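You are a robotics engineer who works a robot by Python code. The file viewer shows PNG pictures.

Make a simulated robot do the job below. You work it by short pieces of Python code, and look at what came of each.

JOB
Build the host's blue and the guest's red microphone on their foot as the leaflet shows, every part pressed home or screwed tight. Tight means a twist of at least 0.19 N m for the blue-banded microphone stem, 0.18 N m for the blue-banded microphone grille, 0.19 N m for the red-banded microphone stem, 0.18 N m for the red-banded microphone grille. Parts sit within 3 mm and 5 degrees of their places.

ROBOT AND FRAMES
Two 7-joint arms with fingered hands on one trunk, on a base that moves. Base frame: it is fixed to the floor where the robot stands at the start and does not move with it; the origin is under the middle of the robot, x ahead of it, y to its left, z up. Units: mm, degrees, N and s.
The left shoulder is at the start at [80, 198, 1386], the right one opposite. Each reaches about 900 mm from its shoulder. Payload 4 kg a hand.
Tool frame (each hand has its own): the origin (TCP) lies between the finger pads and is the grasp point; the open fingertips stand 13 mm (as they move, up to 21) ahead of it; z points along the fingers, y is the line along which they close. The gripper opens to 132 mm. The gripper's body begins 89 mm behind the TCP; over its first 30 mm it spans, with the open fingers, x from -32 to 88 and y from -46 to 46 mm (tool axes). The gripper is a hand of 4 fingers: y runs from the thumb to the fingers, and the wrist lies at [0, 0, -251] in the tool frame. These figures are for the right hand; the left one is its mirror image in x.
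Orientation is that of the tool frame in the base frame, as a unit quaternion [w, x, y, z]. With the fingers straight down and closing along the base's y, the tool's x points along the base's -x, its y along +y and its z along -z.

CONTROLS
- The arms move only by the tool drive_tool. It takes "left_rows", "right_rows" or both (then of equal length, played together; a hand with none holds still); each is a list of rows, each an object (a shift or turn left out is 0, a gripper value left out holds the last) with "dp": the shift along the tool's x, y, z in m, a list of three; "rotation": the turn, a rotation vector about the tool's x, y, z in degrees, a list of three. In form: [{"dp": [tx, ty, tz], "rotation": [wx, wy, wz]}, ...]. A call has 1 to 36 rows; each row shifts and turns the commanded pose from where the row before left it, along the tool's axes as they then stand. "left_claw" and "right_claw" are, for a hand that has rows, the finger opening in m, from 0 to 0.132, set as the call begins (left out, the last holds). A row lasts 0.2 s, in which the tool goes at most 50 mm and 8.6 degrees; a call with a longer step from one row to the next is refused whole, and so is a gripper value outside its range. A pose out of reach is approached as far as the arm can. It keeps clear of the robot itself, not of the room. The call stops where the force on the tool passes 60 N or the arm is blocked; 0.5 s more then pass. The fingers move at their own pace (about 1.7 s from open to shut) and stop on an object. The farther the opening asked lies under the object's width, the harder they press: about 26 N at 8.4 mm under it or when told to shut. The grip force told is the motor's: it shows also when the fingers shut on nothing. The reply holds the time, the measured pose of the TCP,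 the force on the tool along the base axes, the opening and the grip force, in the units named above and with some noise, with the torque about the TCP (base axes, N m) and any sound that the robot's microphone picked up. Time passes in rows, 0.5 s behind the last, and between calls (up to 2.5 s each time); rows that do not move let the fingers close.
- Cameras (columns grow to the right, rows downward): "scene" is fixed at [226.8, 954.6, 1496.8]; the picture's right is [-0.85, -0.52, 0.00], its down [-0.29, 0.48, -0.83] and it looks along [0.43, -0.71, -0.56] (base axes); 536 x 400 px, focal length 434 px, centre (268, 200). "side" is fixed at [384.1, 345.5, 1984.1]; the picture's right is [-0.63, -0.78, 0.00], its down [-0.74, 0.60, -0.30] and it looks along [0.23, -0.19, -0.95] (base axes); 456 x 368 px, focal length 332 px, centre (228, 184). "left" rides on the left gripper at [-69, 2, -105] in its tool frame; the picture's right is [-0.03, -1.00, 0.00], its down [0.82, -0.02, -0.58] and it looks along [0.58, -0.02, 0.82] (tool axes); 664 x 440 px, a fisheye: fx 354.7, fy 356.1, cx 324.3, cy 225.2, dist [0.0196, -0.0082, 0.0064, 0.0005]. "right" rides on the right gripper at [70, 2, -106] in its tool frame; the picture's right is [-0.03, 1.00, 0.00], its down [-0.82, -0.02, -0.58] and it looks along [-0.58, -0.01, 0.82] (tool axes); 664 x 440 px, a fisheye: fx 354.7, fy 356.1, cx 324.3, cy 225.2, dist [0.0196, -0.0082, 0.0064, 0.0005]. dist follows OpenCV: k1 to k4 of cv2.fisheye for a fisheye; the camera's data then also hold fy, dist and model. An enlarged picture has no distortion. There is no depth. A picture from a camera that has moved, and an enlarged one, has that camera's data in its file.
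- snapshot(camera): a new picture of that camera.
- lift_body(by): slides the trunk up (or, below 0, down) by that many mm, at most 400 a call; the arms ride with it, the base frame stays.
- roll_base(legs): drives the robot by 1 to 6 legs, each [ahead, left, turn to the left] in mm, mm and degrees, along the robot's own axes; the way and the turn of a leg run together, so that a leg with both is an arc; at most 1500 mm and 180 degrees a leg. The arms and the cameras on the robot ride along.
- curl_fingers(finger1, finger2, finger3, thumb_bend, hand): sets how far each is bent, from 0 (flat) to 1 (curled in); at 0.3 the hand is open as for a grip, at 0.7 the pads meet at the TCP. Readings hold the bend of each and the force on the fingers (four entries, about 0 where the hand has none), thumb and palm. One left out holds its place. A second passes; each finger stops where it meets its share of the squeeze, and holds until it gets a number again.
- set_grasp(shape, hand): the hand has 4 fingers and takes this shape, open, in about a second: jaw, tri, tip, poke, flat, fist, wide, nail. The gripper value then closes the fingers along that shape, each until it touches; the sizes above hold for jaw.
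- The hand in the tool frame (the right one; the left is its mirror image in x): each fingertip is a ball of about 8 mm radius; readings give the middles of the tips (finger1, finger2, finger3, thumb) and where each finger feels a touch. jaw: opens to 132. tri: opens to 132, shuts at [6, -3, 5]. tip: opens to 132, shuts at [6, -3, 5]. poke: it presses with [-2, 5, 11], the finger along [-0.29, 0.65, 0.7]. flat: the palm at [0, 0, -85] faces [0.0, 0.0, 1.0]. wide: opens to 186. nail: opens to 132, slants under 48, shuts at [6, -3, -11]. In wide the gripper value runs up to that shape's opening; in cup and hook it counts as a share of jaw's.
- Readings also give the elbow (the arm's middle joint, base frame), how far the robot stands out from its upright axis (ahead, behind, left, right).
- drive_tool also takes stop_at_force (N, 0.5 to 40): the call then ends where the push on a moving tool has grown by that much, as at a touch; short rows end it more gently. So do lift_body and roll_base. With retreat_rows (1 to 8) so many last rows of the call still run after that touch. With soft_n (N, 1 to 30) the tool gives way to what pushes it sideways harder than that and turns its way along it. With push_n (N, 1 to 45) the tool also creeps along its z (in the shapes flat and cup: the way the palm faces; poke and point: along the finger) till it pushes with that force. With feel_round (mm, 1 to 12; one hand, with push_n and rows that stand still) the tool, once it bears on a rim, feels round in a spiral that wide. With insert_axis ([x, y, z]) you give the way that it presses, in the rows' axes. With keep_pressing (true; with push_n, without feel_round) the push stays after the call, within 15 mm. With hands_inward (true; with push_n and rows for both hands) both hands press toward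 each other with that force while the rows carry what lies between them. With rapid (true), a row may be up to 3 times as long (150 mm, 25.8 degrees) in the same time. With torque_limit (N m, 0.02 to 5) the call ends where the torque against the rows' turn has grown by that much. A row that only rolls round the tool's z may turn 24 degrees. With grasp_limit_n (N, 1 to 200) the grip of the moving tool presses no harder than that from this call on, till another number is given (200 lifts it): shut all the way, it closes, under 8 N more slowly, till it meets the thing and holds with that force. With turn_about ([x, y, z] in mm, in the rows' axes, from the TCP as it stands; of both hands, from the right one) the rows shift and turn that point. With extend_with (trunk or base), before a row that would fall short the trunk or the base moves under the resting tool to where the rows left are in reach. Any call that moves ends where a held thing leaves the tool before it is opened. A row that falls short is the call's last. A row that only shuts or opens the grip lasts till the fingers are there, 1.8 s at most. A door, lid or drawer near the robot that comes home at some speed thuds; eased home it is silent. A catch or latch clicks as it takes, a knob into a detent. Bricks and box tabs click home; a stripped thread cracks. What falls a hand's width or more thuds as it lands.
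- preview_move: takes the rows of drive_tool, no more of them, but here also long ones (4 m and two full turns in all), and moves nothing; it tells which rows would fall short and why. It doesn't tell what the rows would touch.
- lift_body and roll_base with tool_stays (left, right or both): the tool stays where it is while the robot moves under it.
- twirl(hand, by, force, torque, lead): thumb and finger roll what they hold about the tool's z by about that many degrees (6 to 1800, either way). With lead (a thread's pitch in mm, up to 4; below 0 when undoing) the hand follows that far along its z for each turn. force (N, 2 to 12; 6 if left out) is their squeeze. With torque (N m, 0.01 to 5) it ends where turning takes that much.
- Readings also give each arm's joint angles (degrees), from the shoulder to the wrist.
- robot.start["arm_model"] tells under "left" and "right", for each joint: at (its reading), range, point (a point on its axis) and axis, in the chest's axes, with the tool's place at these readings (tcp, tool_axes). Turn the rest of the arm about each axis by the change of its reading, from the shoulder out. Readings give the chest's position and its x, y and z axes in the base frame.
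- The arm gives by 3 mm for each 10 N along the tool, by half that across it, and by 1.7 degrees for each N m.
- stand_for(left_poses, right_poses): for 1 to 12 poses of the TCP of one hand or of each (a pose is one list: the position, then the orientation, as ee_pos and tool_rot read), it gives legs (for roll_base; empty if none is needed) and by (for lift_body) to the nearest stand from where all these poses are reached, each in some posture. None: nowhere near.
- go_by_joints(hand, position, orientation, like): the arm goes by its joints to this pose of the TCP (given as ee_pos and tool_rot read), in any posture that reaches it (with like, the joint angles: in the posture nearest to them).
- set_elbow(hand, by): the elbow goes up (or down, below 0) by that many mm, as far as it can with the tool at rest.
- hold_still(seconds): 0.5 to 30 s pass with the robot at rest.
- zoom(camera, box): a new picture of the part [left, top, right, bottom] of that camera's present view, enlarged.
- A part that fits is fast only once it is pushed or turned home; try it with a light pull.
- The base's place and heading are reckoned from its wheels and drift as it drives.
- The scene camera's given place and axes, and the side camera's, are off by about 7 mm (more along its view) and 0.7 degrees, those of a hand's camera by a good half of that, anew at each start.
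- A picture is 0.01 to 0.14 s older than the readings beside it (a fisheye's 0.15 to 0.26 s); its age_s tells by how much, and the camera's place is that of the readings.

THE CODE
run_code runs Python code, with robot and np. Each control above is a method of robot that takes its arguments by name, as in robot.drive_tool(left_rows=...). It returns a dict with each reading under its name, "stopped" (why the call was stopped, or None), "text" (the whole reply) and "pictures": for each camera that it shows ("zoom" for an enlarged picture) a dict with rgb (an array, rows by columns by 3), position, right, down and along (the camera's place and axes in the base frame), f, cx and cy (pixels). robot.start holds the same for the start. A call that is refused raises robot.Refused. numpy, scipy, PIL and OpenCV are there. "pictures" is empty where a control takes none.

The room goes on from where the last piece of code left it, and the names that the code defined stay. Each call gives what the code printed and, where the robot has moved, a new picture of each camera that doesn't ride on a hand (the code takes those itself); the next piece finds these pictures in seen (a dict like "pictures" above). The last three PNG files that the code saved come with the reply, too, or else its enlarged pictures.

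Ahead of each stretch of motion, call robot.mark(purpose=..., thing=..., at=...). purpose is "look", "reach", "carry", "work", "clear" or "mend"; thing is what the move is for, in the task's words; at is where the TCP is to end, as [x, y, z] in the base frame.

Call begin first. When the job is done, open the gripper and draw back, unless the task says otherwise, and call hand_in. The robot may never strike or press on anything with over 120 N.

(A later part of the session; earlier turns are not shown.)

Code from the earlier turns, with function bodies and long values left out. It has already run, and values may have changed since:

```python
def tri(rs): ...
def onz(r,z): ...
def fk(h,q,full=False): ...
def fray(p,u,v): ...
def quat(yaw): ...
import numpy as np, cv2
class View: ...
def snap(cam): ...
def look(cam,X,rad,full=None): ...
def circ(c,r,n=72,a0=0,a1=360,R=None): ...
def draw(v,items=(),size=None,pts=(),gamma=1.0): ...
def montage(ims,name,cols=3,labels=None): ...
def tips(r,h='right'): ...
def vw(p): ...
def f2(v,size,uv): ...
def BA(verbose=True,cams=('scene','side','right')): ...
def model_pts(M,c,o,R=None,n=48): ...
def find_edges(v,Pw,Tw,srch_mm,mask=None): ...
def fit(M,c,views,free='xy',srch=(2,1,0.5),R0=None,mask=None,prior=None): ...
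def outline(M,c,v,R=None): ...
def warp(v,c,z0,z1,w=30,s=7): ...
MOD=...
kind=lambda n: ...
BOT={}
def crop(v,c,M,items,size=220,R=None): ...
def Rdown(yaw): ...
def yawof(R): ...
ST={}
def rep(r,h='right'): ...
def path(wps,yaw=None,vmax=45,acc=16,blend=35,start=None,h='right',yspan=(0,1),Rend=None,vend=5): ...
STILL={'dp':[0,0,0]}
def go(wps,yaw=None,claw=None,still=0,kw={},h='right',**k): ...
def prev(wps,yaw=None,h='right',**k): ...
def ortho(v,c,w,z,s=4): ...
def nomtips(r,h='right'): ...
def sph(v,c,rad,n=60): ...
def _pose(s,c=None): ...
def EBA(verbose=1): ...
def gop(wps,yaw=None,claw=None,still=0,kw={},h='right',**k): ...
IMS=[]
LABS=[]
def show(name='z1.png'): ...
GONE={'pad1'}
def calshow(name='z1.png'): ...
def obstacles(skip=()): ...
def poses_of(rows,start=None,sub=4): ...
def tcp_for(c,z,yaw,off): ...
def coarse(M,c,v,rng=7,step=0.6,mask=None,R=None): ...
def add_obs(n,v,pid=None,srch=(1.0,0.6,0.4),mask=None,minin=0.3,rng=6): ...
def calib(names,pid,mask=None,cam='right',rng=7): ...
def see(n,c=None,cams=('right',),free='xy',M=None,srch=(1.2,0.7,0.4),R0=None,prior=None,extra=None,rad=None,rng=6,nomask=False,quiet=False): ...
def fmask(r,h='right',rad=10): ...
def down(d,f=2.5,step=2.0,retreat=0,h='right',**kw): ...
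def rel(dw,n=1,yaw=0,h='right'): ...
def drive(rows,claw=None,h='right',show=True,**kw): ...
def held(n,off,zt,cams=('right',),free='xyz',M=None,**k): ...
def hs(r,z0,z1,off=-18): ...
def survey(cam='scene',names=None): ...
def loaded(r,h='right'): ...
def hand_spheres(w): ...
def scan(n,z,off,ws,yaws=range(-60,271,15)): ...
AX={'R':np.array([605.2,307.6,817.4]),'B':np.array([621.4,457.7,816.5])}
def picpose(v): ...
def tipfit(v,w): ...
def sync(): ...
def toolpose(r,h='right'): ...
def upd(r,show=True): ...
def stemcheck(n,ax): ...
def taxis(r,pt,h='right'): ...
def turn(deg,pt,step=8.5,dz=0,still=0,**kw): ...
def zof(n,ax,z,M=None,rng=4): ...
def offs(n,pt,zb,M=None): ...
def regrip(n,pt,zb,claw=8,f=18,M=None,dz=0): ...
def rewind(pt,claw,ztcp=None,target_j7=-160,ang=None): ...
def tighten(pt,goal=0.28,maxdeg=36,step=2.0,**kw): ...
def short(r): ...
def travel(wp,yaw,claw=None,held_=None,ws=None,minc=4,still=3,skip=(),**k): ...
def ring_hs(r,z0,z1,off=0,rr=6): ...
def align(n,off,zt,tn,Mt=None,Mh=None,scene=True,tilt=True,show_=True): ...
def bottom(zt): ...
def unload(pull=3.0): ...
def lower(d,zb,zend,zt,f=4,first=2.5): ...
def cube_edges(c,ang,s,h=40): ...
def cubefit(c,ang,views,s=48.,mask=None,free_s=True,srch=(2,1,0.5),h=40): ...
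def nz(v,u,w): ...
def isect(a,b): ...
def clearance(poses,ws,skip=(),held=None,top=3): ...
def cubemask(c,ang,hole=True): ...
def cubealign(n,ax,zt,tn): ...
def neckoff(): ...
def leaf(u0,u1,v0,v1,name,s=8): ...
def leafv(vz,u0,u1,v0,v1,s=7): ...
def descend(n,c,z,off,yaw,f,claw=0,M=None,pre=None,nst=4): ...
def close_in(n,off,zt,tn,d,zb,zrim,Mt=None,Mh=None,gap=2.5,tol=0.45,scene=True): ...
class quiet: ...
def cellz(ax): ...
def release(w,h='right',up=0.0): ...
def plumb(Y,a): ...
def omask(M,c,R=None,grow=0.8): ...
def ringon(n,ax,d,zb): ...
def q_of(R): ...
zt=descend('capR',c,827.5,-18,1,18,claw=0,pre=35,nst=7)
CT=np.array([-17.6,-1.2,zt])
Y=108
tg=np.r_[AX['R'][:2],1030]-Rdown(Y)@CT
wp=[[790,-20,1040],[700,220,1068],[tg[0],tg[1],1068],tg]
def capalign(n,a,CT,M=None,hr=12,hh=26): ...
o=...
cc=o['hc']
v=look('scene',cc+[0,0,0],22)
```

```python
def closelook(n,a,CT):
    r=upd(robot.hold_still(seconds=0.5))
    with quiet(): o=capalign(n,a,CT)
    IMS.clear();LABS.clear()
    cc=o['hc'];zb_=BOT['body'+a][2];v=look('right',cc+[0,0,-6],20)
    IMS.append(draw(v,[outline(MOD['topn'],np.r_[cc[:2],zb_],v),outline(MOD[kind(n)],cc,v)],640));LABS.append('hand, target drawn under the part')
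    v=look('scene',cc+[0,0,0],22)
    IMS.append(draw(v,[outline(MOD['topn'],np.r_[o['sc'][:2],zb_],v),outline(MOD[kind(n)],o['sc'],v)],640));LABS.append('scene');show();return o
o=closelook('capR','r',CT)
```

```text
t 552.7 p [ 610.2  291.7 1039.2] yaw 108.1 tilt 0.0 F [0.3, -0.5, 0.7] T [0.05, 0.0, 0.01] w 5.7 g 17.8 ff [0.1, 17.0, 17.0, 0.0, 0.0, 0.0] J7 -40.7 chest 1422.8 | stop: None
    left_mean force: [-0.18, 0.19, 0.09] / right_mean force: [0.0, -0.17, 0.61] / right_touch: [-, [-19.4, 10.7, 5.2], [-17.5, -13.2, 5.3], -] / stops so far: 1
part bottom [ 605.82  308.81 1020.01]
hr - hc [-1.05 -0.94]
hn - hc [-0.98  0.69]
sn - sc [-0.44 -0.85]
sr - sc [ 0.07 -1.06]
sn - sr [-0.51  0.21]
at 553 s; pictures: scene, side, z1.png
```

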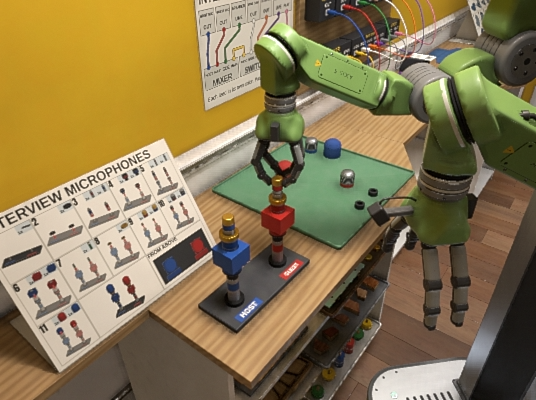

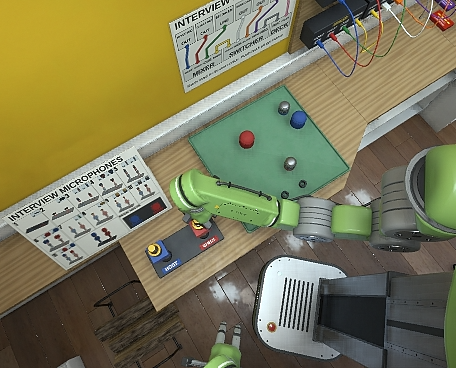

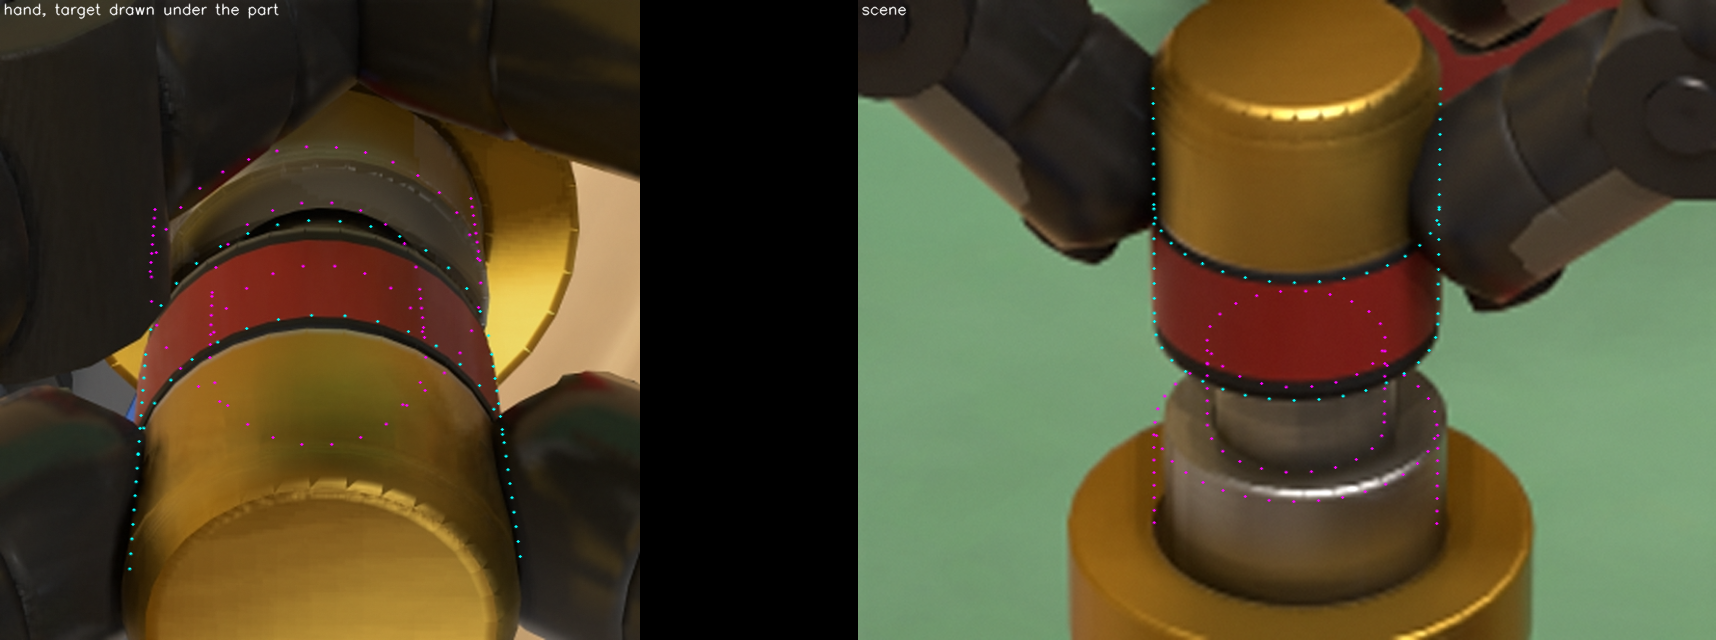

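```python
r=drive(rel([-0.9,-0.25,0],3)+[STILL]*4,push_n=2);print('bottom',bottom(zt))
```

```text
t 554.4 p [ 609.4  290.1 1034.4] yaw 108.0 tilt 0.1 F [0.7, 0.0, -0.3] T [0.01, -0.02, 0.01] w 5.7 g 18.5 ff [0.0, 16.9, 16.9, 0.0, 0.1, 0.1] J7 -40.1 chest 1422.8 | stop: None
    left_mean force: [0.21, 0.04, 0.04] / right_mean force: [-0.08, -0.07, 0.01] / right_touch: [-, [-19.3, 10.1, 5.9], [-17.8, -12.8, 5.0], -] / right joints allow a turn about the tool's z of: [220.0, -150.0] / stops so far: 1
bottom 1015.4
at 554 s; pictures: scene, side
```

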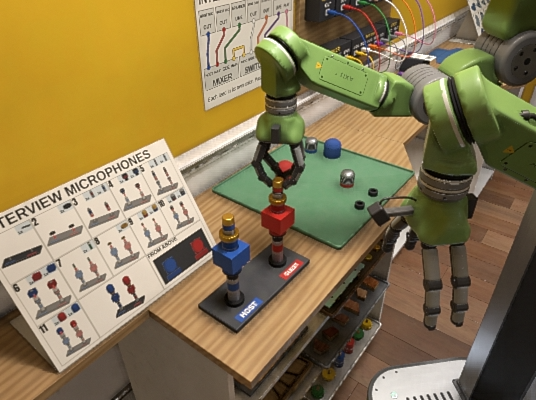

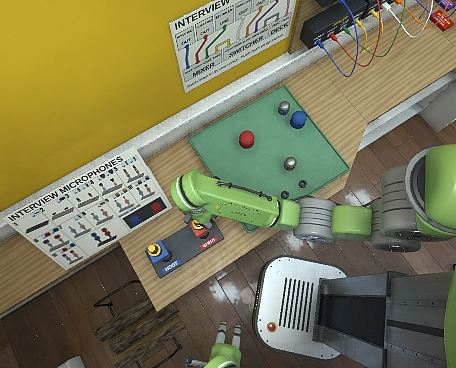

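```python
r=drive([STILL]*7,push_n=8);print('bottom',bottom(zt))
IMS.append(draw(look('scene',np.r_[AX['R'][:2],1015],30),[],400));LABS.append('scene');show()
```

```text
t 555.9 p [ 608.3  291.4 1028.2] yaw 108.0 tilt 0.3 F [0.3, 0.6, 8.2] T [0.14, 0.03, 0.04] w 5.7 g 17.9 ff [0.1, 18.4, 18.4, 0.0, 0.1, 0.0] J7 -38.9 chest 1424.6 | stop: None
    left_mean force: [0.28, -0.07, 0.27] / right_mean force: [-0.06, -0.02, 5.24] / right_touch: [-, [-19.8, 10.1, 4.3], [-18.1, -12.9, 4.0], -] / right joints allow a turn about the tool's z of: [220.0, -150.0] / heard: snap / stops so far: 1
bottom 1009.9
at 556 s; pictures: scene, side, z1.png
```

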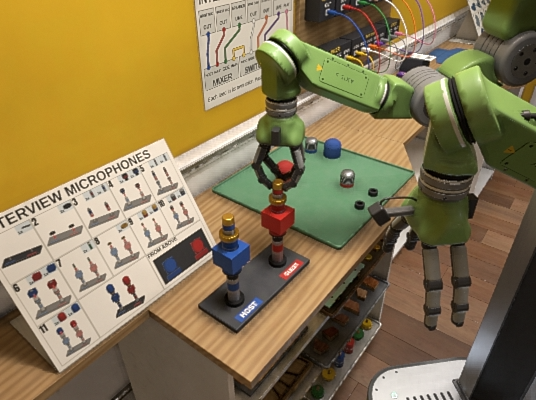

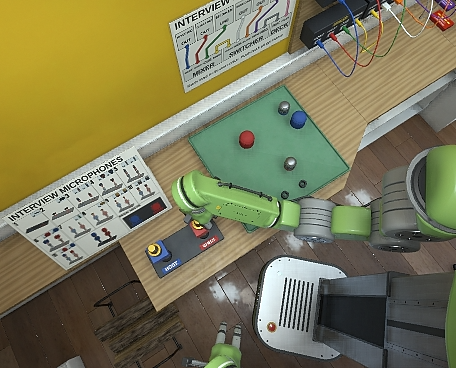

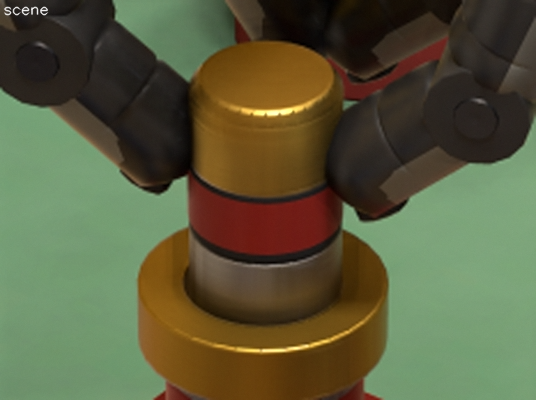

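```python
r=unload(3);print('bottom',bottom(zt))
robot.mark(purpose='clear',thing='red capsule',at=(toolpose(ST['r'])[0]+[0,0,45]).tolist())
r=release(50);BOT['capr']=np.r_[AX['R'][:2],1010.4]
see('grR',cams=('scene','side'));show()
scan('grR',837.5,0,[52],range(90,241,15))
p=toolpose(ST['r'])[0]
for Y in (140,155,170):
    wp=[[p[0],p[1],1072],[690,200,1060],[680,20,960],[608.4,-100.8,895]]
    rows=path(wp,Y,blend=30,yspan=(0.1,0.96),vmax=34)
    print(Y,len(rows),robot.preview_move(right_rows=rows)['text'][:300],clearance(poses_of(rows),[50],top=3))
```

```text
t 556.8 p [ 608.4  290.6 1029.6] yaw 108.0 tilt 0.2 F [1.6, 0.5, -3.0] T [-0.06, -0.06, -0.01] w 5.6 g 17.8 ff [0.0, 16.0, 18.0, 0.1, 0.0, 0.0] J7 -38.2 chest 1427.9 | stop: None
    left_mean force: [-0.32, -0.14, -0.15] / right_mean force: [1.33, 1.11, -2.0] / right_touch: [-, [-18.3, 9.9, 4.8], [-17.9, -12.9, 5.7], -] / right joints allow a turn about the tool's z of: [220.0, -150.0] / stops so far: 1
    pull [1.33, 1.11, -2.0]
bottom 1010.7
t 558.2 p [ 608.9  290.7 1030.9] yaw 108.1 tilt 0.0 F [-0.2, 0.2, -0.1] T [-0.01, 0.0, -0.02] w 49.8 g 0.0 ff [0.0, 0.0, 0.0, 0.0, 0.0, 0.0] J7 -38.4 chest 1426.1 | stop: None
    left_mean force: [0.02, -0.08, 0.06] / right_mean force: [0.61, 0.34, -1.0] / right joints allow a turn about the tool's z of: [220.0, -150.0] / stops so far: 1
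see grR ('scene', 'side') [ 608.24 -100.89  807.1 ] d [-0.14 -0.1   0.  ] tilt [0. 0.] med 0.06 inl 0.53
grR 0 90:30 105:27 120:29 135:34 150:42 165:51 180:49 195:40 210:33 225:28 240:27
140 18 every row is in reach
right fingertips at the last pose, as now bent (base frame): [[599.0, -137.0, 891.0], [571.0, -114.0, 891.0], [614.0, -63.0, 890.0], [642.0, -86.0, 891.0]] [('capr', 10.5), ('cellpr', 15.2), ('bodyr', 15.8)]
155 18 every row is in reach
right fingertips at the last pose, as now bent (base frame): [[609.0, -137.0, 891.0], [576.0, -123.0, 891.0], [605.0, -62.0, 890.0], [637.0, -78.0, 891.0]] [('capr', 10.5), ('cellpr', 15.2), ('bodyr', 15.8)]
170 18 every row is in reach
right fingertips at the last pose, as now bent (base frame): [[619.0, -135.0, 891.0], [583.0, -130.0, 891.0], [595.0, -64.0, 890.0], [630.0, -70.0, 891.0]] [('capr', 10.5), ('cellpr', 15.2), ('bodyr', 15.8)]
at 558 s; pictures: scene, side, z1.png
```

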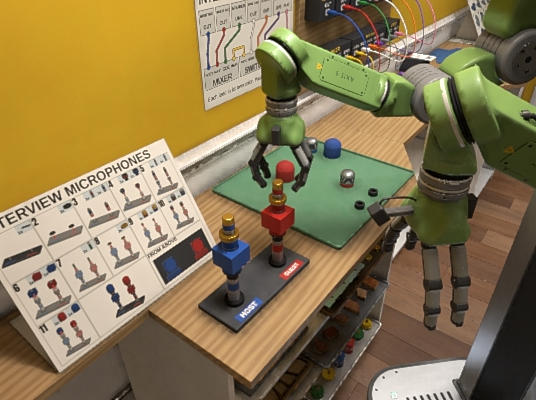

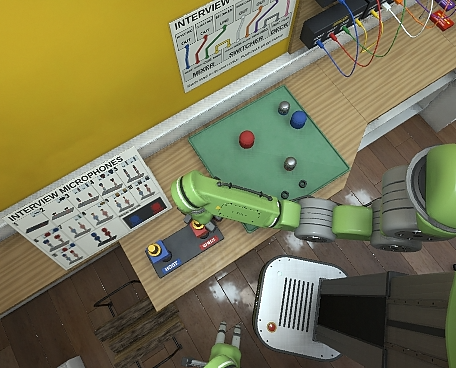

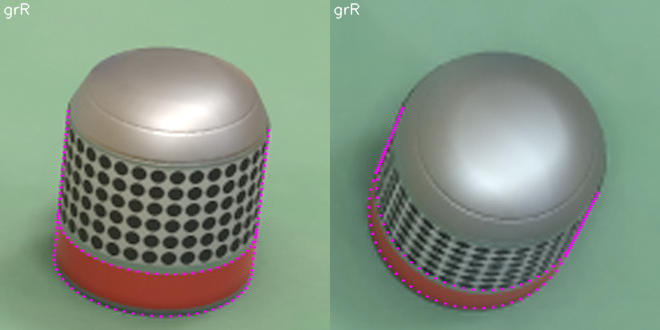

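```python
robot.mark(purpose='reach',thing='red-banded grille',at=[608.4,-100.8,837.5])
wp=[[p[0],p[1],1072],[690,200,1060],[680,20,960],[608.4,-100.8,895]]
r=travel(wp,140,blend=30,yspan=(0.1,0.96),vmax=34)
c,_,_=see('grR',rng=6)
for a in 'rb':
    see('cap'+a,cams=('scene',),rng=3);zof('cap'+a,a.upper(),BOT['cap'+a][2])
show()
```

```text
clear [('capr', 10.4), ('cellpr', 15.1), ('bodyr', 15.7), ('ringr', 19.4)]
t 563.1 p [ 606.5 -100.1  896.1] yaw 139.7 tilt 0.1 F [0.8, 0.0, -0.8] T [0.0, -0.03, 0.01] w 49.8 g 0.0 ff [0.0, 0.0, 0.1, 0.0, 0.0, 0.0] J7 -108.0 chest 1426.7 | stop: None
    left_mean force: [-0.15, 0.0, 0.15] / right_mean force: [0.14, -0.11, -0.17] / right joints allow a turn about the tool's z of: [290.0, -70.0] / stops so far: 1
see grR ('right',) [606.79 -99.46 807.1 ] d [-1.59  1.34  0.  ] tilt [0. 0.] med 0.06 inl 0.83
see capr ('scene',) [ 605.05  307.47 1010.4 ] d [0.25 0.17 0.  ] tilt [0. 0.] med 0.04 inl 0.56
    z of capr 1012.26 inl 0.61
see capb ('scene',) [ 621.44  455.58 1010.5 ] d [-0.26 -0.72  0.  ] tilt [0. 0.] med 0.03 inl 0.49
    z of capb 1009.76 inl 0.41
at 563 s; pictures: scene, side, z1.png
```

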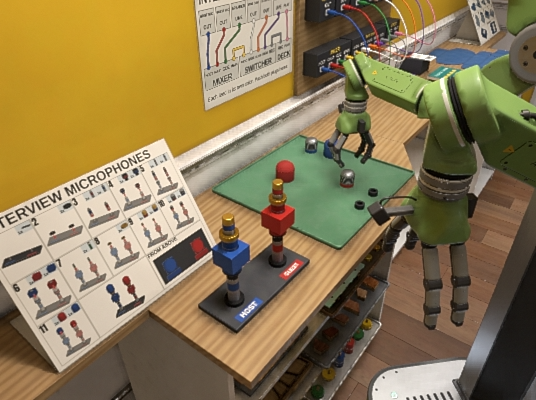

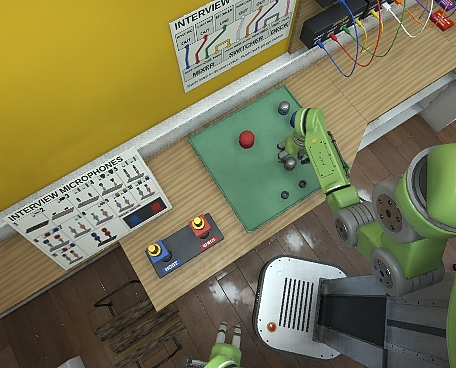

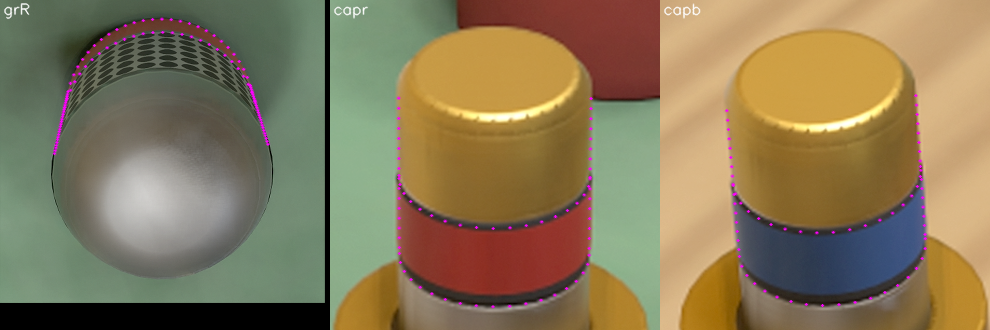

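```python
BOT['grR']=c.copy()
zt=descend('grR',c,835,0,140,18,claw=10,nst=4);print(zt)
r=ST['r'];print(r['right_finger forces'],r.get('right_touch'),r['right_fingertips'])
t,c2,R2=held('grR',0,zt,free='xyab',rng=3,prior=[5,5,2,2]);show()
```

```text
t 564.8 p [ 607.8 -101.8  836.6] yaw 140.3 tilt 0.1 F [0.2, -0.2, -0.4] T [0.02, -0.01, 0.03] w 49.8 g 0.0 ff [0.0, 0.0, 0.0, 0.0, 0.1, 0.1] J7 -103.1 chest 1426.7 | stop: None
    left_mean force: [-0.05, 0.16, -0.23] / right_mean force: [0.08, 0.28, -0.26] / right joints allow a turn about the tool's z of: [280.0, -70.0] / stops so far: 1
    off [-0.75 -0.21]
t 566.2 p [606.2 -99.9 834.4] yaw 140.2 tilt 0.0 F [-0.3, -0.2, 0.4] T [0.02, 0.01, -0.02] w 21.2 g 13.1 ff [13.1, 11.2, 12.9, 0.0, 9.8, 0.0] J7 -102.9 chest 1426.7 | stop: None
    left_mean force: [0.04, 0.1, 0.03] / right_mean force: [-0.03, -0.12, 0.24] / right_touch: [[15.4, 13.9, 5.7], [-14.3, 15.3, 4.2], [-15.0, -12.4, 5.3], [15.2, -12.3, 5.0]] / right joints allow a turn about the tool's z of: [280.0, -70.0] / stops so far: 1
27.316156624935275
[13.1, 11.2, 12.9, 0.0, 9.8, 0.0] [[15.4, 13.9, 5.7], [-14.3, 15.3, 4.2], [-15.0, -12.4, 5.3], [15.2, -12.3, 5.0]] [[18.7, 17.8, 4.9], [-18.2, 18.3, 3.9], [-18.4, -16.3, 5.1], [19.1, -17.5, 6.1]]
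see grR ('right',) [605.49 -99.91 807.1 ] d [-0.73 -0.01  0.  ] tilt [-0.8 -2.1] med 0.04 inl 0.27
   in tool [-0.55  0.48 27.32] axis [-0.037  0.013 -0.999]
at 566 s; pictures: scene, side, z1.png
```

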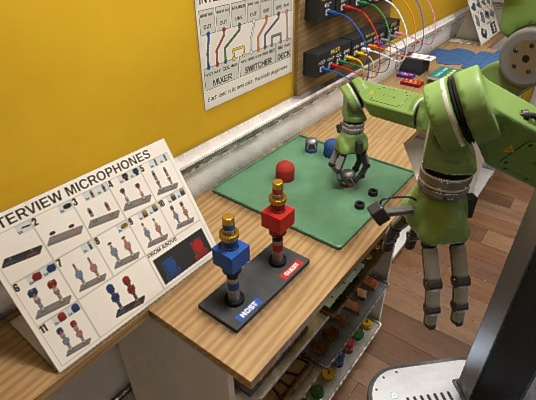

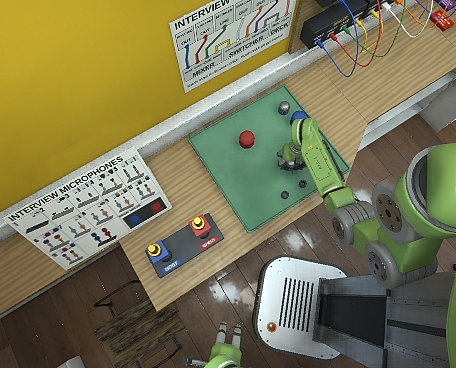

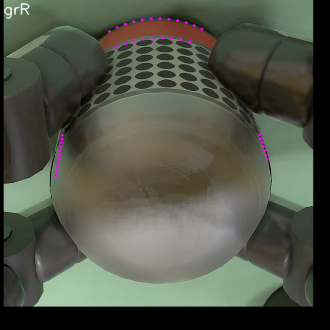

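```python
GONE.add('grR')
robot.mark(purpose='carry',thing='red-banded grille to the guest microphone',at=[604.8,307.8,1035])
p=toolpose(ST['r'])[0]
wp=[[p[0]+3,p[1]+3,895],[675,30,965],[685,200,1075],[604.8,307.8,1090],[604.8,307.8,1078]]
r=travel(wp,218,held_=ring_hs(21,-22,27.5,0),blend=25,vmax=34,yspan=(0.1,0.9))
MOD['capn']={'seg':[(0,11.3,-10,23)],'occ':[(12,18.6,-20.3,-10.3)],'circ':[(11.3,11),(11.0,24.6)],'h':25.5}
def gralign(n,a,zt,free='xyab'):
    t,c2,R2=held(n,0,zt,free=free,rng=3,prior=[5,5,2,2] if free=='xyab' else None);out={'hc':c2};M=MOD[kind(n)]
    ex=omask(M,c2,R2)
    for k,f in dict(hr=lambda:see('ring'+a,extra=ex,rng=3),hn=lambda:see('cap'+a,extra=ex,rng=3),sc=lambda:see(n,c2,('scene',),rng=4,M=M,R0=R2),
                    sn=lambda:see('cap'+a,cams=('scene',),extra=ex,rng=3),sr=lambda:see('ring'+a,cams=('scene',),extra=ex,rng=3)).items():
        try: out[k]=f()[0]
        except ValueError: print('   ',k,'hidden')
    for u,v in [('hr','hc'),('hn','hc'),('sn','sc'),('sr','sc'),('sn','sr'),('hn','hr')]:
        if u in out and v in out: print(u,'-',v,(out[u]-out[v])[:2].round(2))
    return out
o=gralign('grR','r',zt);show()
```

```text
clear [('capr', 17.3), ('cellpr', 30.7), ('holder2', 37.5), ('bodyr', 40.2)]
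t 571.1 p [ 604.5  306.9 1077. ] yaw -142.1 tilt 0.0 F [0.6, -0.1, -1.0] T [0.0, 0.01, -0.02] w 20.9 g 13.0 ff [14.3, 13.3, 14.6, 0.0, 14.4, 0.1] J7 -142.4 chest 1424.9 | stop: None
    left_mean force: [0.0, -0.14, -0.2] / right_mean force: [-0.24, 0.05, -0.41] / right_touch: [[15.0, 14.2, 4.9], [-15.5, 15.1, 4.2], [-14.6, -13.0, 5.0], [14.9, -13.3, 4.2]] / right joints allow a turn about the tool's z of: [330.0, -30.0] / stops so far: 1
see grR ('right',) [ 604.34  305.87 1049.71] d [-0.16 -1.07  0.  ] tilt [0.1 0.5] med 0.04 inl 0.29
   in tool [-0.78  0.74 27.32] axis [ 0.006  0.007 -1.   ]
see ringr ('right',) [603.34 307.83 990.2 ] d [-1.46  0.53  0.  ] tilt [0. 0.] med 0.08 inl 0.36
see capr ('right',) [ 606.78  310.33 1010.4 ] d [1.98 3.03 0.  ] tilt [0. 0.] med 0.06 inl 0.23
see grR ('scene',) [ 607.83  304.45 1049.71] d [ 3.49 -1.43  0.  ] tilt [0. 0.] med 0.03 inl 0.29
see capr ('scene',) [ 605.06  307.47 1010.4 ] d [0.26 0.17 0.  ] tilt [0. 0.] med 0.03 inl 0.54
see ringr ('scene',) [605.17 307.91 990.2 ] d [0.37 0.61 0.  ] tilt [0. 0.] med 0.04 inl 0.45
hr - hc [-1.    1.96]
hn - hc [2.44 4.46]
sn - sc [-2.77  3.02]
sr - sc [-2.66  3.46]
sn - sr [-0.11 -0.44]
hn - hr [3.44 2.5 ]
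at 571 s; pictures: scene, side, z1.png
```

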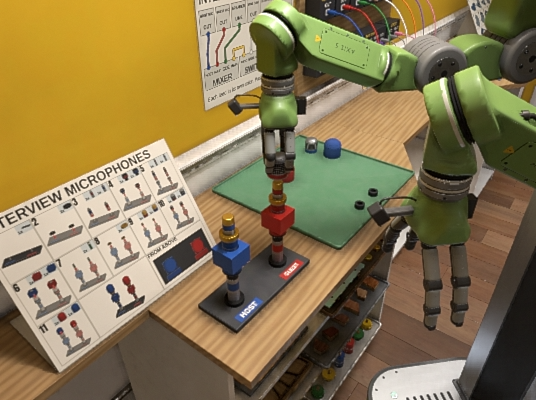

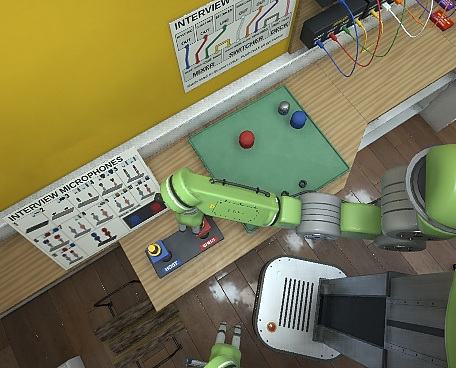

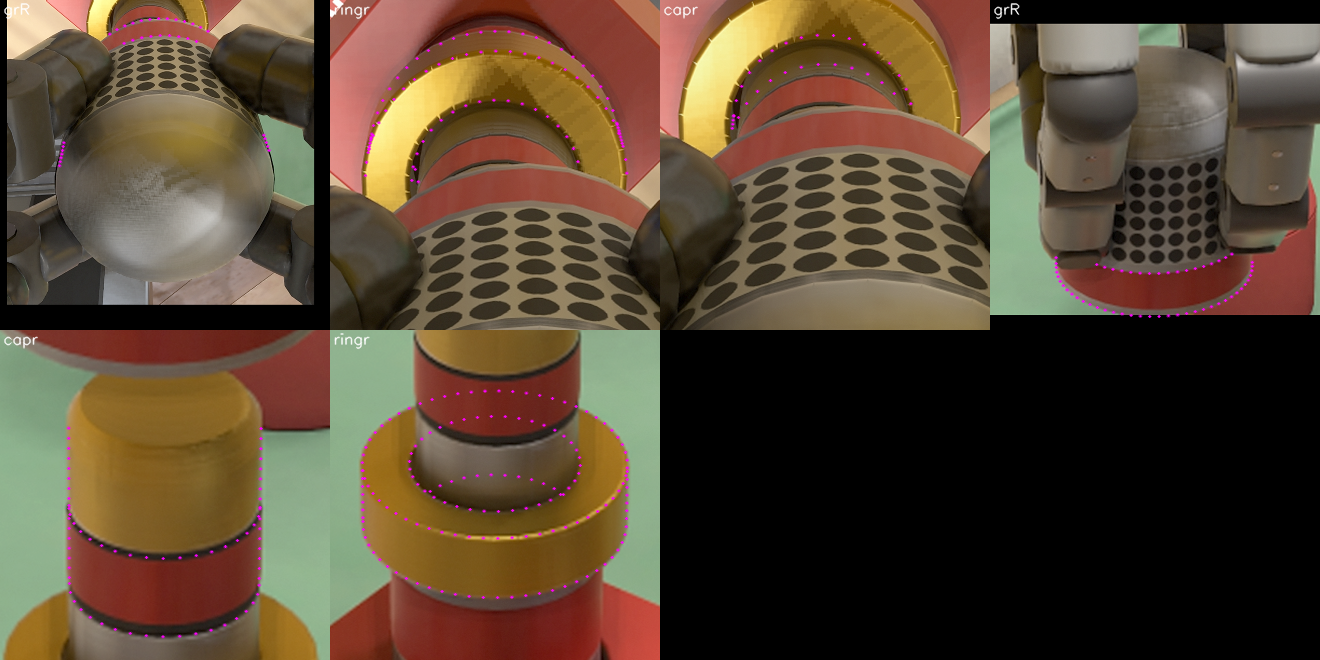

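```python
robot.mark(purpose='work',thing='red-banded grille onto the neck',at=[603.5,308.5,1029])
r=drive(rel([-1.2,1.3,-10.5],2)+[STILL]*3)
def tri(o,hk='hr'):
    p,R=toolpose(ST['r']);uy=R[:2,1]/np.linalg.norm(R[:2,1]);v=o['sc'][:2]-np.array([226.8,954.6]);v/=np.linalg.norm(v);us=np.array([-v[1],v[0]])
    dh=(o[hk]-o['hc'])[:2];ds=(o['sn']-o['sc'])[:2]
    if hk=='hr' and 'sr' in o: dh=dh+0.7*(o['sn']-o['sr'])[:2]
    ux=R[:2,0];A=np.array([uy/.25,us/.25,ux/1.2,v/2.5]);b=np.array([uy@dh/.25,us@ds/.25,ux@dh/1.2,v@ds/2.5])
    x=np.linalg.lstsq(A,b,rcond=None)[0];print('=> shift',x.round(2),'res',(A@x-b).round(1));return x
IMS.clear();LABS.clear()
o=gralign('grR','r',zt);d=tri(o);show()
```

```text
t 573.3 p [ 605.1  308.8 1068.5] yaw -142.1 tilt 0.1 F [0.0, 0.5, -1.2] T [-0.01, -0.02, -0.01] w 20.9 g 12.6 ff [14.8, 13.3, 15.0, 0.1, 14.4, 0.0] J7 -140.9 chest 1424.9 | stop: None
    left_mean force: [0.07, 0.01, 0.08] / right_mean force: [0.05, 0.12, -0.56] / right_touch: [[15.6, 14.0, 3.5], [-15.3, 14.8, 3.6], [-14.8, -12.5, 5.5], [15.6, -12.9, 3.5]] / right joints allow a turn about the tool's z of: [330.0, -30.0] / stops so far: 1
see grR ('right',) [ 604.93  307.7  1041.22] d [-0.17 -1.14  0.  ] tilt [-0.4  0.3] med 0.04 inl 0.28
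   in tool [-0.83  0.8  27.32] axis [ 0.008 -0.003 -1.   ]
see ringr ('right',) [604.6  308.62 990.2 ] d [-0.2   1.32  0.  ] tilt [0. 0.] med 0.05 inl 0.33
    hn hidden
see grR ('scene',) [ 606.99  304.99 1041.22] d [ 2.06 -2.71  0.  ] tilt [0. 0.] med 0.02 inl 0.22
see capr ('scene',) [ 605.06  307.46 1010.4 ] d [0.26 0.16 0.  ] tilt [0. 0.] med 0.03 inl 0.4
see ringr ('scene',) [605.17 307.91 990.2 ] d [0.37 0.61 0.  ] tilt [0. 0.] med 0.05 inl 0.5
hr - hc [-0.33  0.92]
sn - sc [-1.93  2.47]
sr - sc [-1.83  2.92]
sn - sr [-0.1  -0.45]
=> shift [-0.7  0.4] res [-0.1  0.1 -0.3  1. ]
at 573 s; pictures: scene, side, z1.png
```

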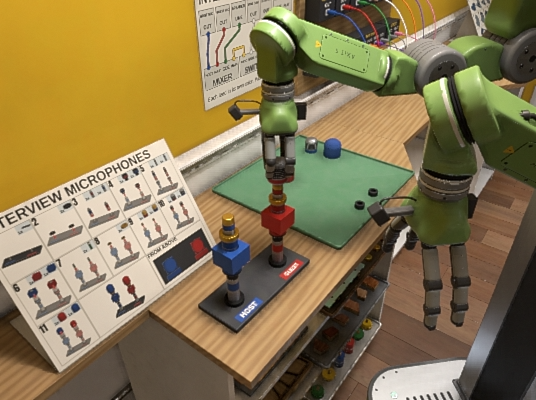

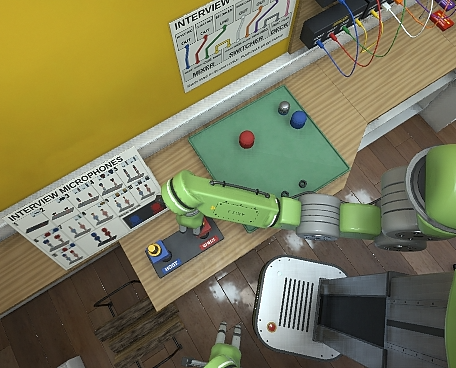

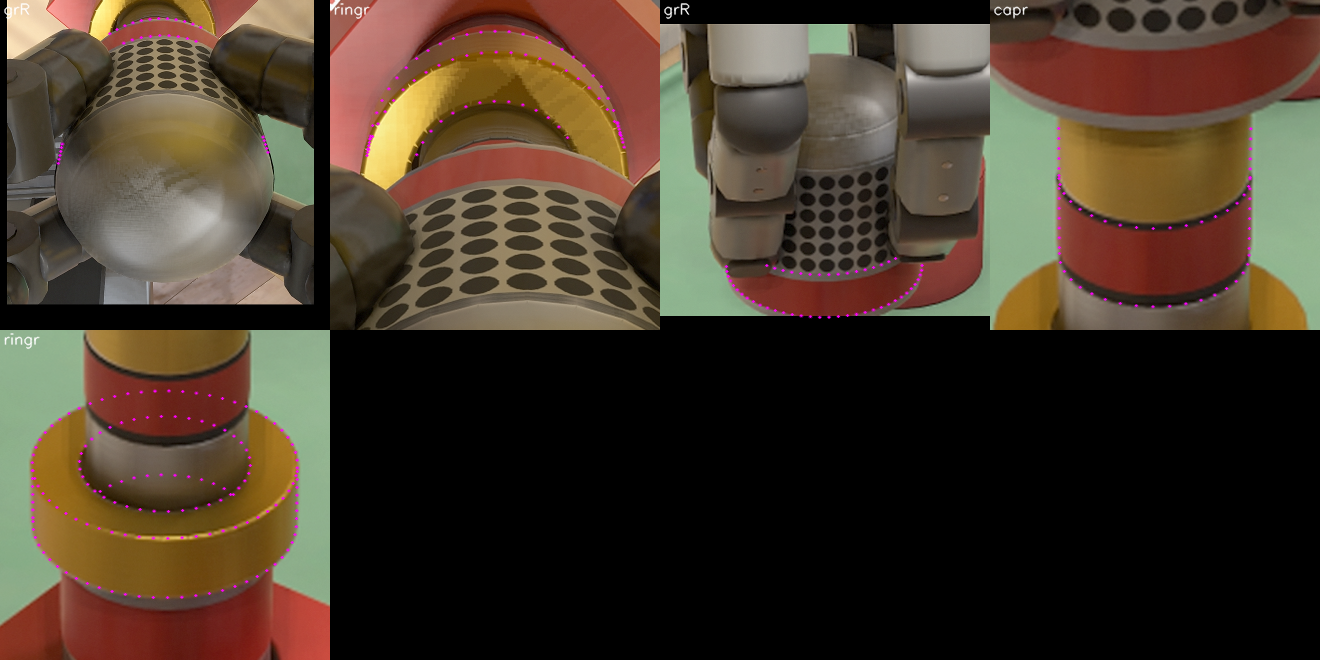

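```python
r=drive(rel([-0.5,0.3,-2],1)+rel([0,0,-8],3)+rel([0,0,-20],5)+rel([0,0,-14],6),stop_at_force=4);print('bottom',bottom(zt))
IMS.clear();LABS.clear()
IMS.append(draw(look('scene',np.r_[AX['R'][:2],1015],35),[],400));LABS.append('scene');show()
```

```text
t 576.7 p [ 603.5  308.8 1028.2] yaw -142.1 tilt 0.1 F [-0.6, -1.2, -0.4] T [0.02, 0.04, -0.03] w 21.4 g 17.2 ff [19.4, 17.5, 19.1, 0.1, 17.7, 0.0] J7 -136.1 chest 1424.8 | stop: stopped in row 14 (right hand): the force on the tool changed by as much as was asked; the commanded pose now lies on the row's line, as far along as the tool got
    right_touch: [[15.0, 13.8, 4.1], [-14.2, 14.5, 3.8], [-14.8, -13.5, 4.2], [14.8, -13.9, 4.1]] / right joints allow a turn about the tool's z of: [330.0, -40.0] / stops so far: 1 / stopped in row 14 (right hand): the force on the tool changed by as much as was asked; the commanded pose now lies on the row's line, as far along as the tool got
bottom 1001.3
at 577 s; pictures: scene, side, z1.png
```

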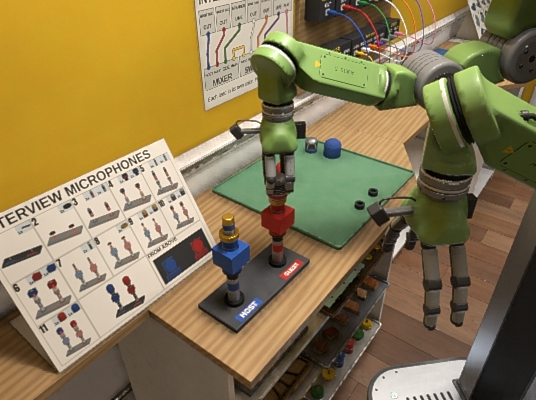

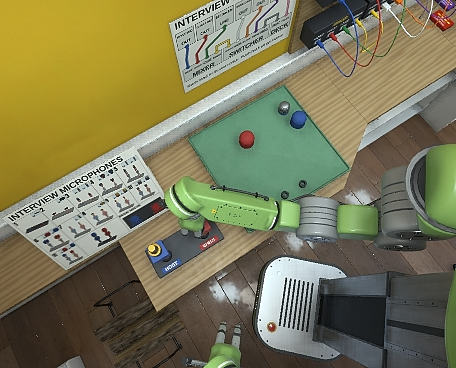

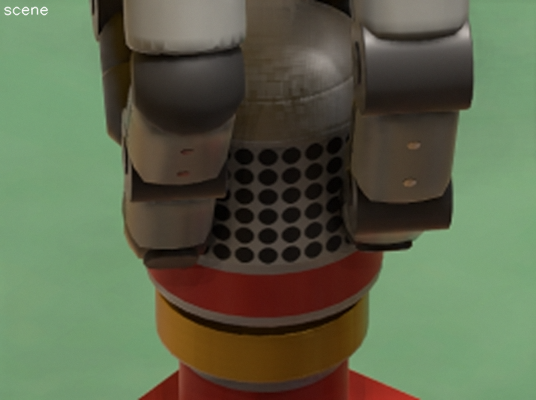

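```python
PT=[-0.5,0.6,0]
z0=zof('grR','R',1003)
t,c2,R2=held('grR',0,zt,free='xyab',rng=3,prior=[5,5,2,2]);IMS.clear();LABS.clear()
robot.mark(purpose='work',thing='screw the red-banded grille tight',at=[604.8,307.8,1026])
r=turn(297.5,PT,push_n=4,torque_limit=0.2);print('bottom',bottom(zt))
z1=zof('grR','R',1002)
IMS.append(draw(look('scene',np.r_[AX['R'][:2],1010],30),[],400));LABS.append('scene');show()
```

```text
z of grR 1003.86 inl 0.18
see grR ('right',) [ 604.06  309.88 1000.85] d [0.65 1.07 0.  ] tilt [-0.3  6.7] med 0.05 inl 0.21
   in tool [ 1.17 -0.45 27.31] axis [ 0.093  0.066 -0.993]
t 584.3 p [ 603.3  308.4 1028.4] yaw -79.7 tilt 0.3 F [0.1, -1.1, 2.6] T [0.0, 0.01, 0.04] w 21.5 g 18.0 ff [21.0, 20.0, 22.5, 0.0, 20.8, 0.0] J7 138.7 chest 1424.9 | stop: None
    right_touch: [[14.6, 13.8, 4.0], [-15.5, 14.1, 4.1], [-15.2, -12.9, 3.9], [16.2, -12.7, 3.3]] / right joints allow a turn about the tool's z of: [30.0, -340.0] / stops so far: 1
    axis torque 0.041
bottom 1000.7
    z of grR 1004.61 inl 0.28
at 584 s; pictures: scene, side, z1.png
```

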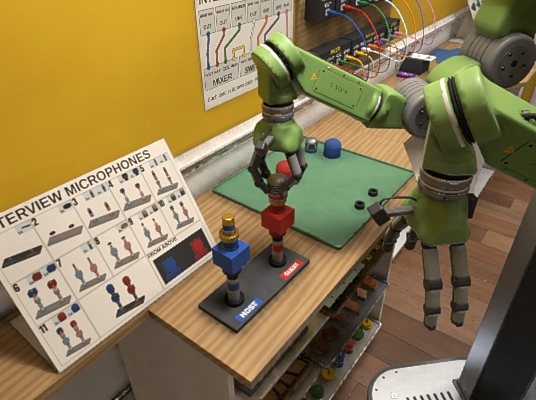

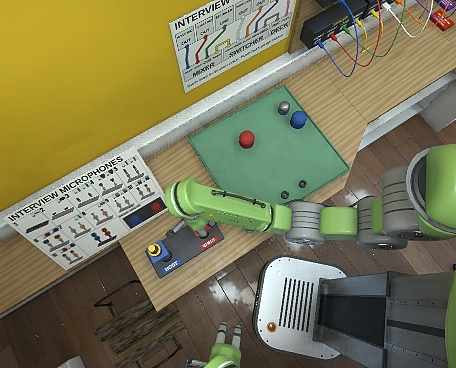

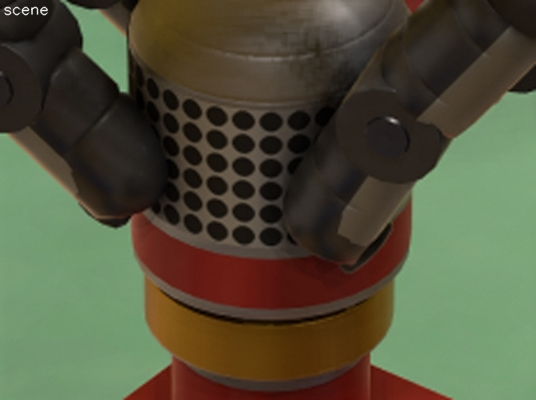

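```python
def gstroke(n,a,zb,ztcp):
    r=unload(0) if ST['r']['right_ft_force'][2]>5 else None
    r=rewind(PT,46,ztcp=ztcp,target_j7=-158)
    p,R=toolpose(r);c0=p+R@[PT[0],PT[1],0];c0[2]=zb
    c,_,_=see(n,c0,('right',),'xy',rng=3);e=R.T@(c-c0);print('   off',e.round(2),'axis',(R.T@(np.r_[AX[a][:2],zb]-c0)).round(2))
    if np.hypot(e[0],e[1])>3.5: show();raise RuntimeError('far off')
    r=drive([{'dp':[e[0]*.7/1000,e[1]*.7/1000,0]}]+[STILL]*3,claw=6,grasp_limit_n=18)
    if min(r['right_finger forces'][i] for i in(0,1,2,4))<3: r=drive([STILL]*2)
    ang=min(306,150-r['right_joint angles'][6]+0)
    return turn(ang,PT,push_n=3,torque_limit=0.2)
r=gstroke('grR','R',1002.7,1028)
IMS.append(draw(look('scene',np.r_[AX['R'][:2],1010],30),[],400));LABS.append('scene');show()
```

```text
t 586.1 p [ 603.   307.7 1026.7] yaw -79.4 tilt 0.4 F [0.0, -1.1, 1.1] T [0.0, -0.01, 0.02] w 48.4 g 0.0 ff [0.0, 0.1, 0.0, 0.1, 0.1, 0.0] J7 138.7 chest 1424.9 | stop: None
    left_mean force: [-0.08, 0.02, 0.05] / right_mean force: [0.1, -0.33, 1.11] / right joints allow a turn about the tool's z of: [30.0, -340.0] / stops so far: 1
see grR ('right',) [ 604.19  309.26 1002.7 ] d [ 0.54 -0.08  0.  ] tilt [0. 0.] med 0.08 inl 0.85
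   off [0.38 0.39 0.  ] axis [-0.32  2.32  0.01]
t 591.5 p [ 603.6  309.7 1027.8] yaw -142.9 tilt 0.3 F [-0.2, -1.0, -2.1] T [-0.01, 0.05, 0.0] w 23.2 g 12.7 ff [10.6, 10.2, 10.7, 0.0, 8.3, 0.1] J7 -131.1 chest 1422.0 | stop: None
    left_mean force: [-0.14, 0.12, 0.18] / right_mean force: [0.05, -0.71, -0.14] / right_touch: [[14.9, 13.5, 3.5], [-14.9, 14.2, 3.2], [-14.3, -14.2, 5.1], [15.6, -12.6, 4.3]] / right joints allow a turn about the tool's z of: [320.0, -40.0] / stops so far: 1
t 599.0 p [ 604.   308.8 1025. ] yaw -64.0 tilt 0.1 F [0.0, -1.7, 2.4] T [0.0, 0.03, 0.04] w 23.6 g 17.9 ff [16.1, 17.1, 17.9, 0.0, 15.3, 0.0] J7 123.3 chest 1422.0 | stop: None
    right_touch: [[14.8, 14.2, 4.3], [-15.1, 14.9, 4.2], [-15.1, -14.3, 3.6], [15.5, -13.1, 4.0]] / right joints allow a turn about the tool's z of: [40.0, -320.0] / stops so far: 1
    axis torque 0.041
at 599 s; pictures: scene, side, z1.png
```

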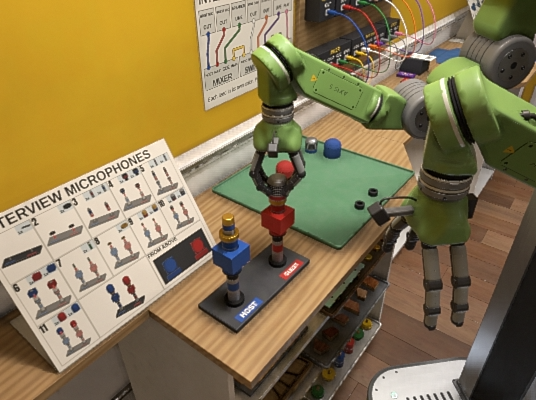

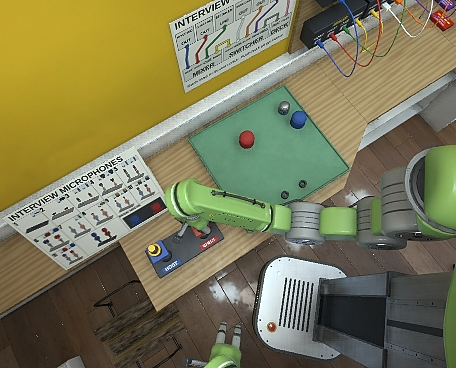

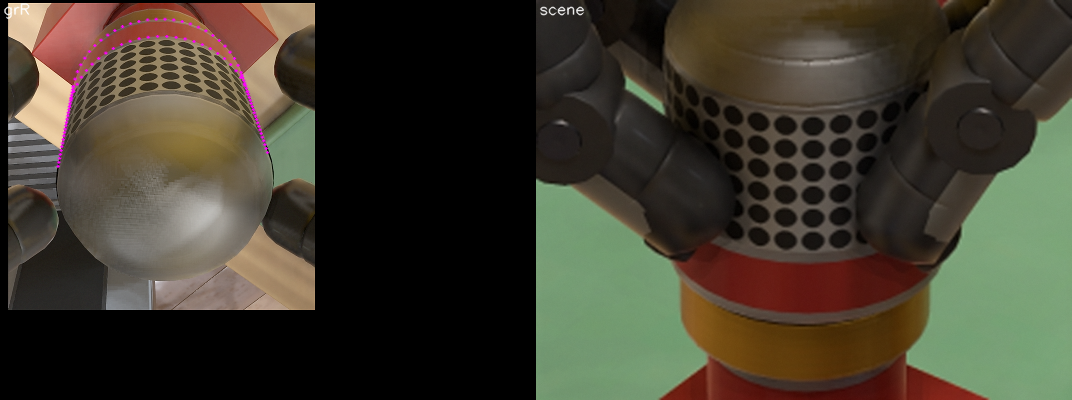

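```python
def gstroke(n,a,zb,ztcp,back=306,ang=306):
    r=unload(0) if ST['r']['right_ft_force'][2]>5 else None
    r=rewind(PT,46,ztcp=ztcp,ang=min(back,ST['r']['right_joint angles'][6]+175))
    p,R=toolpose(r);c0=p+R@[PT[0],PT[1],0];c0[2]=zb
    c,_,_=see(n,c0,('right',),'xy',rng=3);e=R.T@(c-c0);print('   off',e.round(2),'axis',(R.T@(np.r_[AX[a][:2],zb]-c0)).round(2))
    if np.hypot(e[0],e[1])>3.5: show();raise RuntimeError('far off')
    r=drive([{'dp':[e[0]*.7/1000,e[1]*.7/1000,0]}]+[STILL]*3,claw=6,grasp_limit_n=18)
    if min(r['right_finger forces'][i] for i in(0,1,2,4))<3: r=drive([STILL]*2)
    ang=min(ang,165-r['right_joint angles'][6]);y0=yawof(toolpose(r)[1])
    r=turn(ang,PT,push_n=3,torque_limit=0.2);print('   turned',round((y0-yawof(toolpose(r)[1]))%360,1));return r
r=gstroke('grR','R',1001.7,1027)
IMS.append(draw(look('scene',np.r_[AX['R'][:2],1010],30),[],400));LABS.append('scene');show()
```

```text
t 601.6 p [ 604.4  308.9 1023.6] yaw -63.9 tilt 0.3 F [-0.4, 0.0, -0.2] T [0.04, -0.02, -0.03] w 45.8 g 0.0 ff [0.0, 0.1, 0.1, 0.0, 0.0, 0.1] J7 123.4 chest 1422.0 | stop: None
    left_mean force: [0.21, -0.06, -0.12] / right_mean force: [0.21, -0.2, 0.85] / right joints allow a turn about the tool's z of: [40.0, -320.0] / stops so far: 1
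see grR ('right',) [ 603.68  308.12 1001.7 ] d [ 0.43 -0.35  0.  ] tilt [0. 0.] med 0.08 inl 0.73
   off [-0.03  0.55 -0.  ] axis [-0.05  1.94 -0.  ]
t 606.9 p [ 604.   307.3 1026.2] yaw -125.7 tilt 0.3 F [0.1, -0.4, -2.8] T [0.01, 0.02, 0.03] w 23.3 g 18.8 ff [15.3, 15.1, 12.6, 0.0, 13.3, 0.1] J7 -147.3 chest 1422.8 | stop: None
    left_mean force: [-0.12, 0.13, -0.06] / right_mean force: [0.38, -0.43, -0.14] / right_touch: [[15.3, 13.5, 3.5], [-14.5, 15.0, 4.4], [-15.0, -13.8, 4.8], [16.6, -12.3, 4.2]] / right joints allow a turn about the tool's z of: [340.0, -20.0] / stops so far: 1
t 614.6 p [ 604.   309.3 1024.6] yaw -71.7 tilt 0.2 F [1.3, 0.0, 2.8] T [-0.03, -0.03, 0.02] w 23.9 g 18.6 ff [16.9, 19.3, 18.2, 0.1, 19.9, 0.0] J7 130.8 chest 1422.9 | stop: None
    right_touch: [[15.7, 13.9, 4.5], [-15.1, 13.8, 4.2], [-15.0, -13.7, 4.1], [15.5, -12.6, 4.3]] / right joints allow a turn about the tool's z of: [40.0, -330.0] / stops so far: 1
    axis torque 0.02
   turned 306.0
at 615 s; pictures: scene, side, z1.png
```

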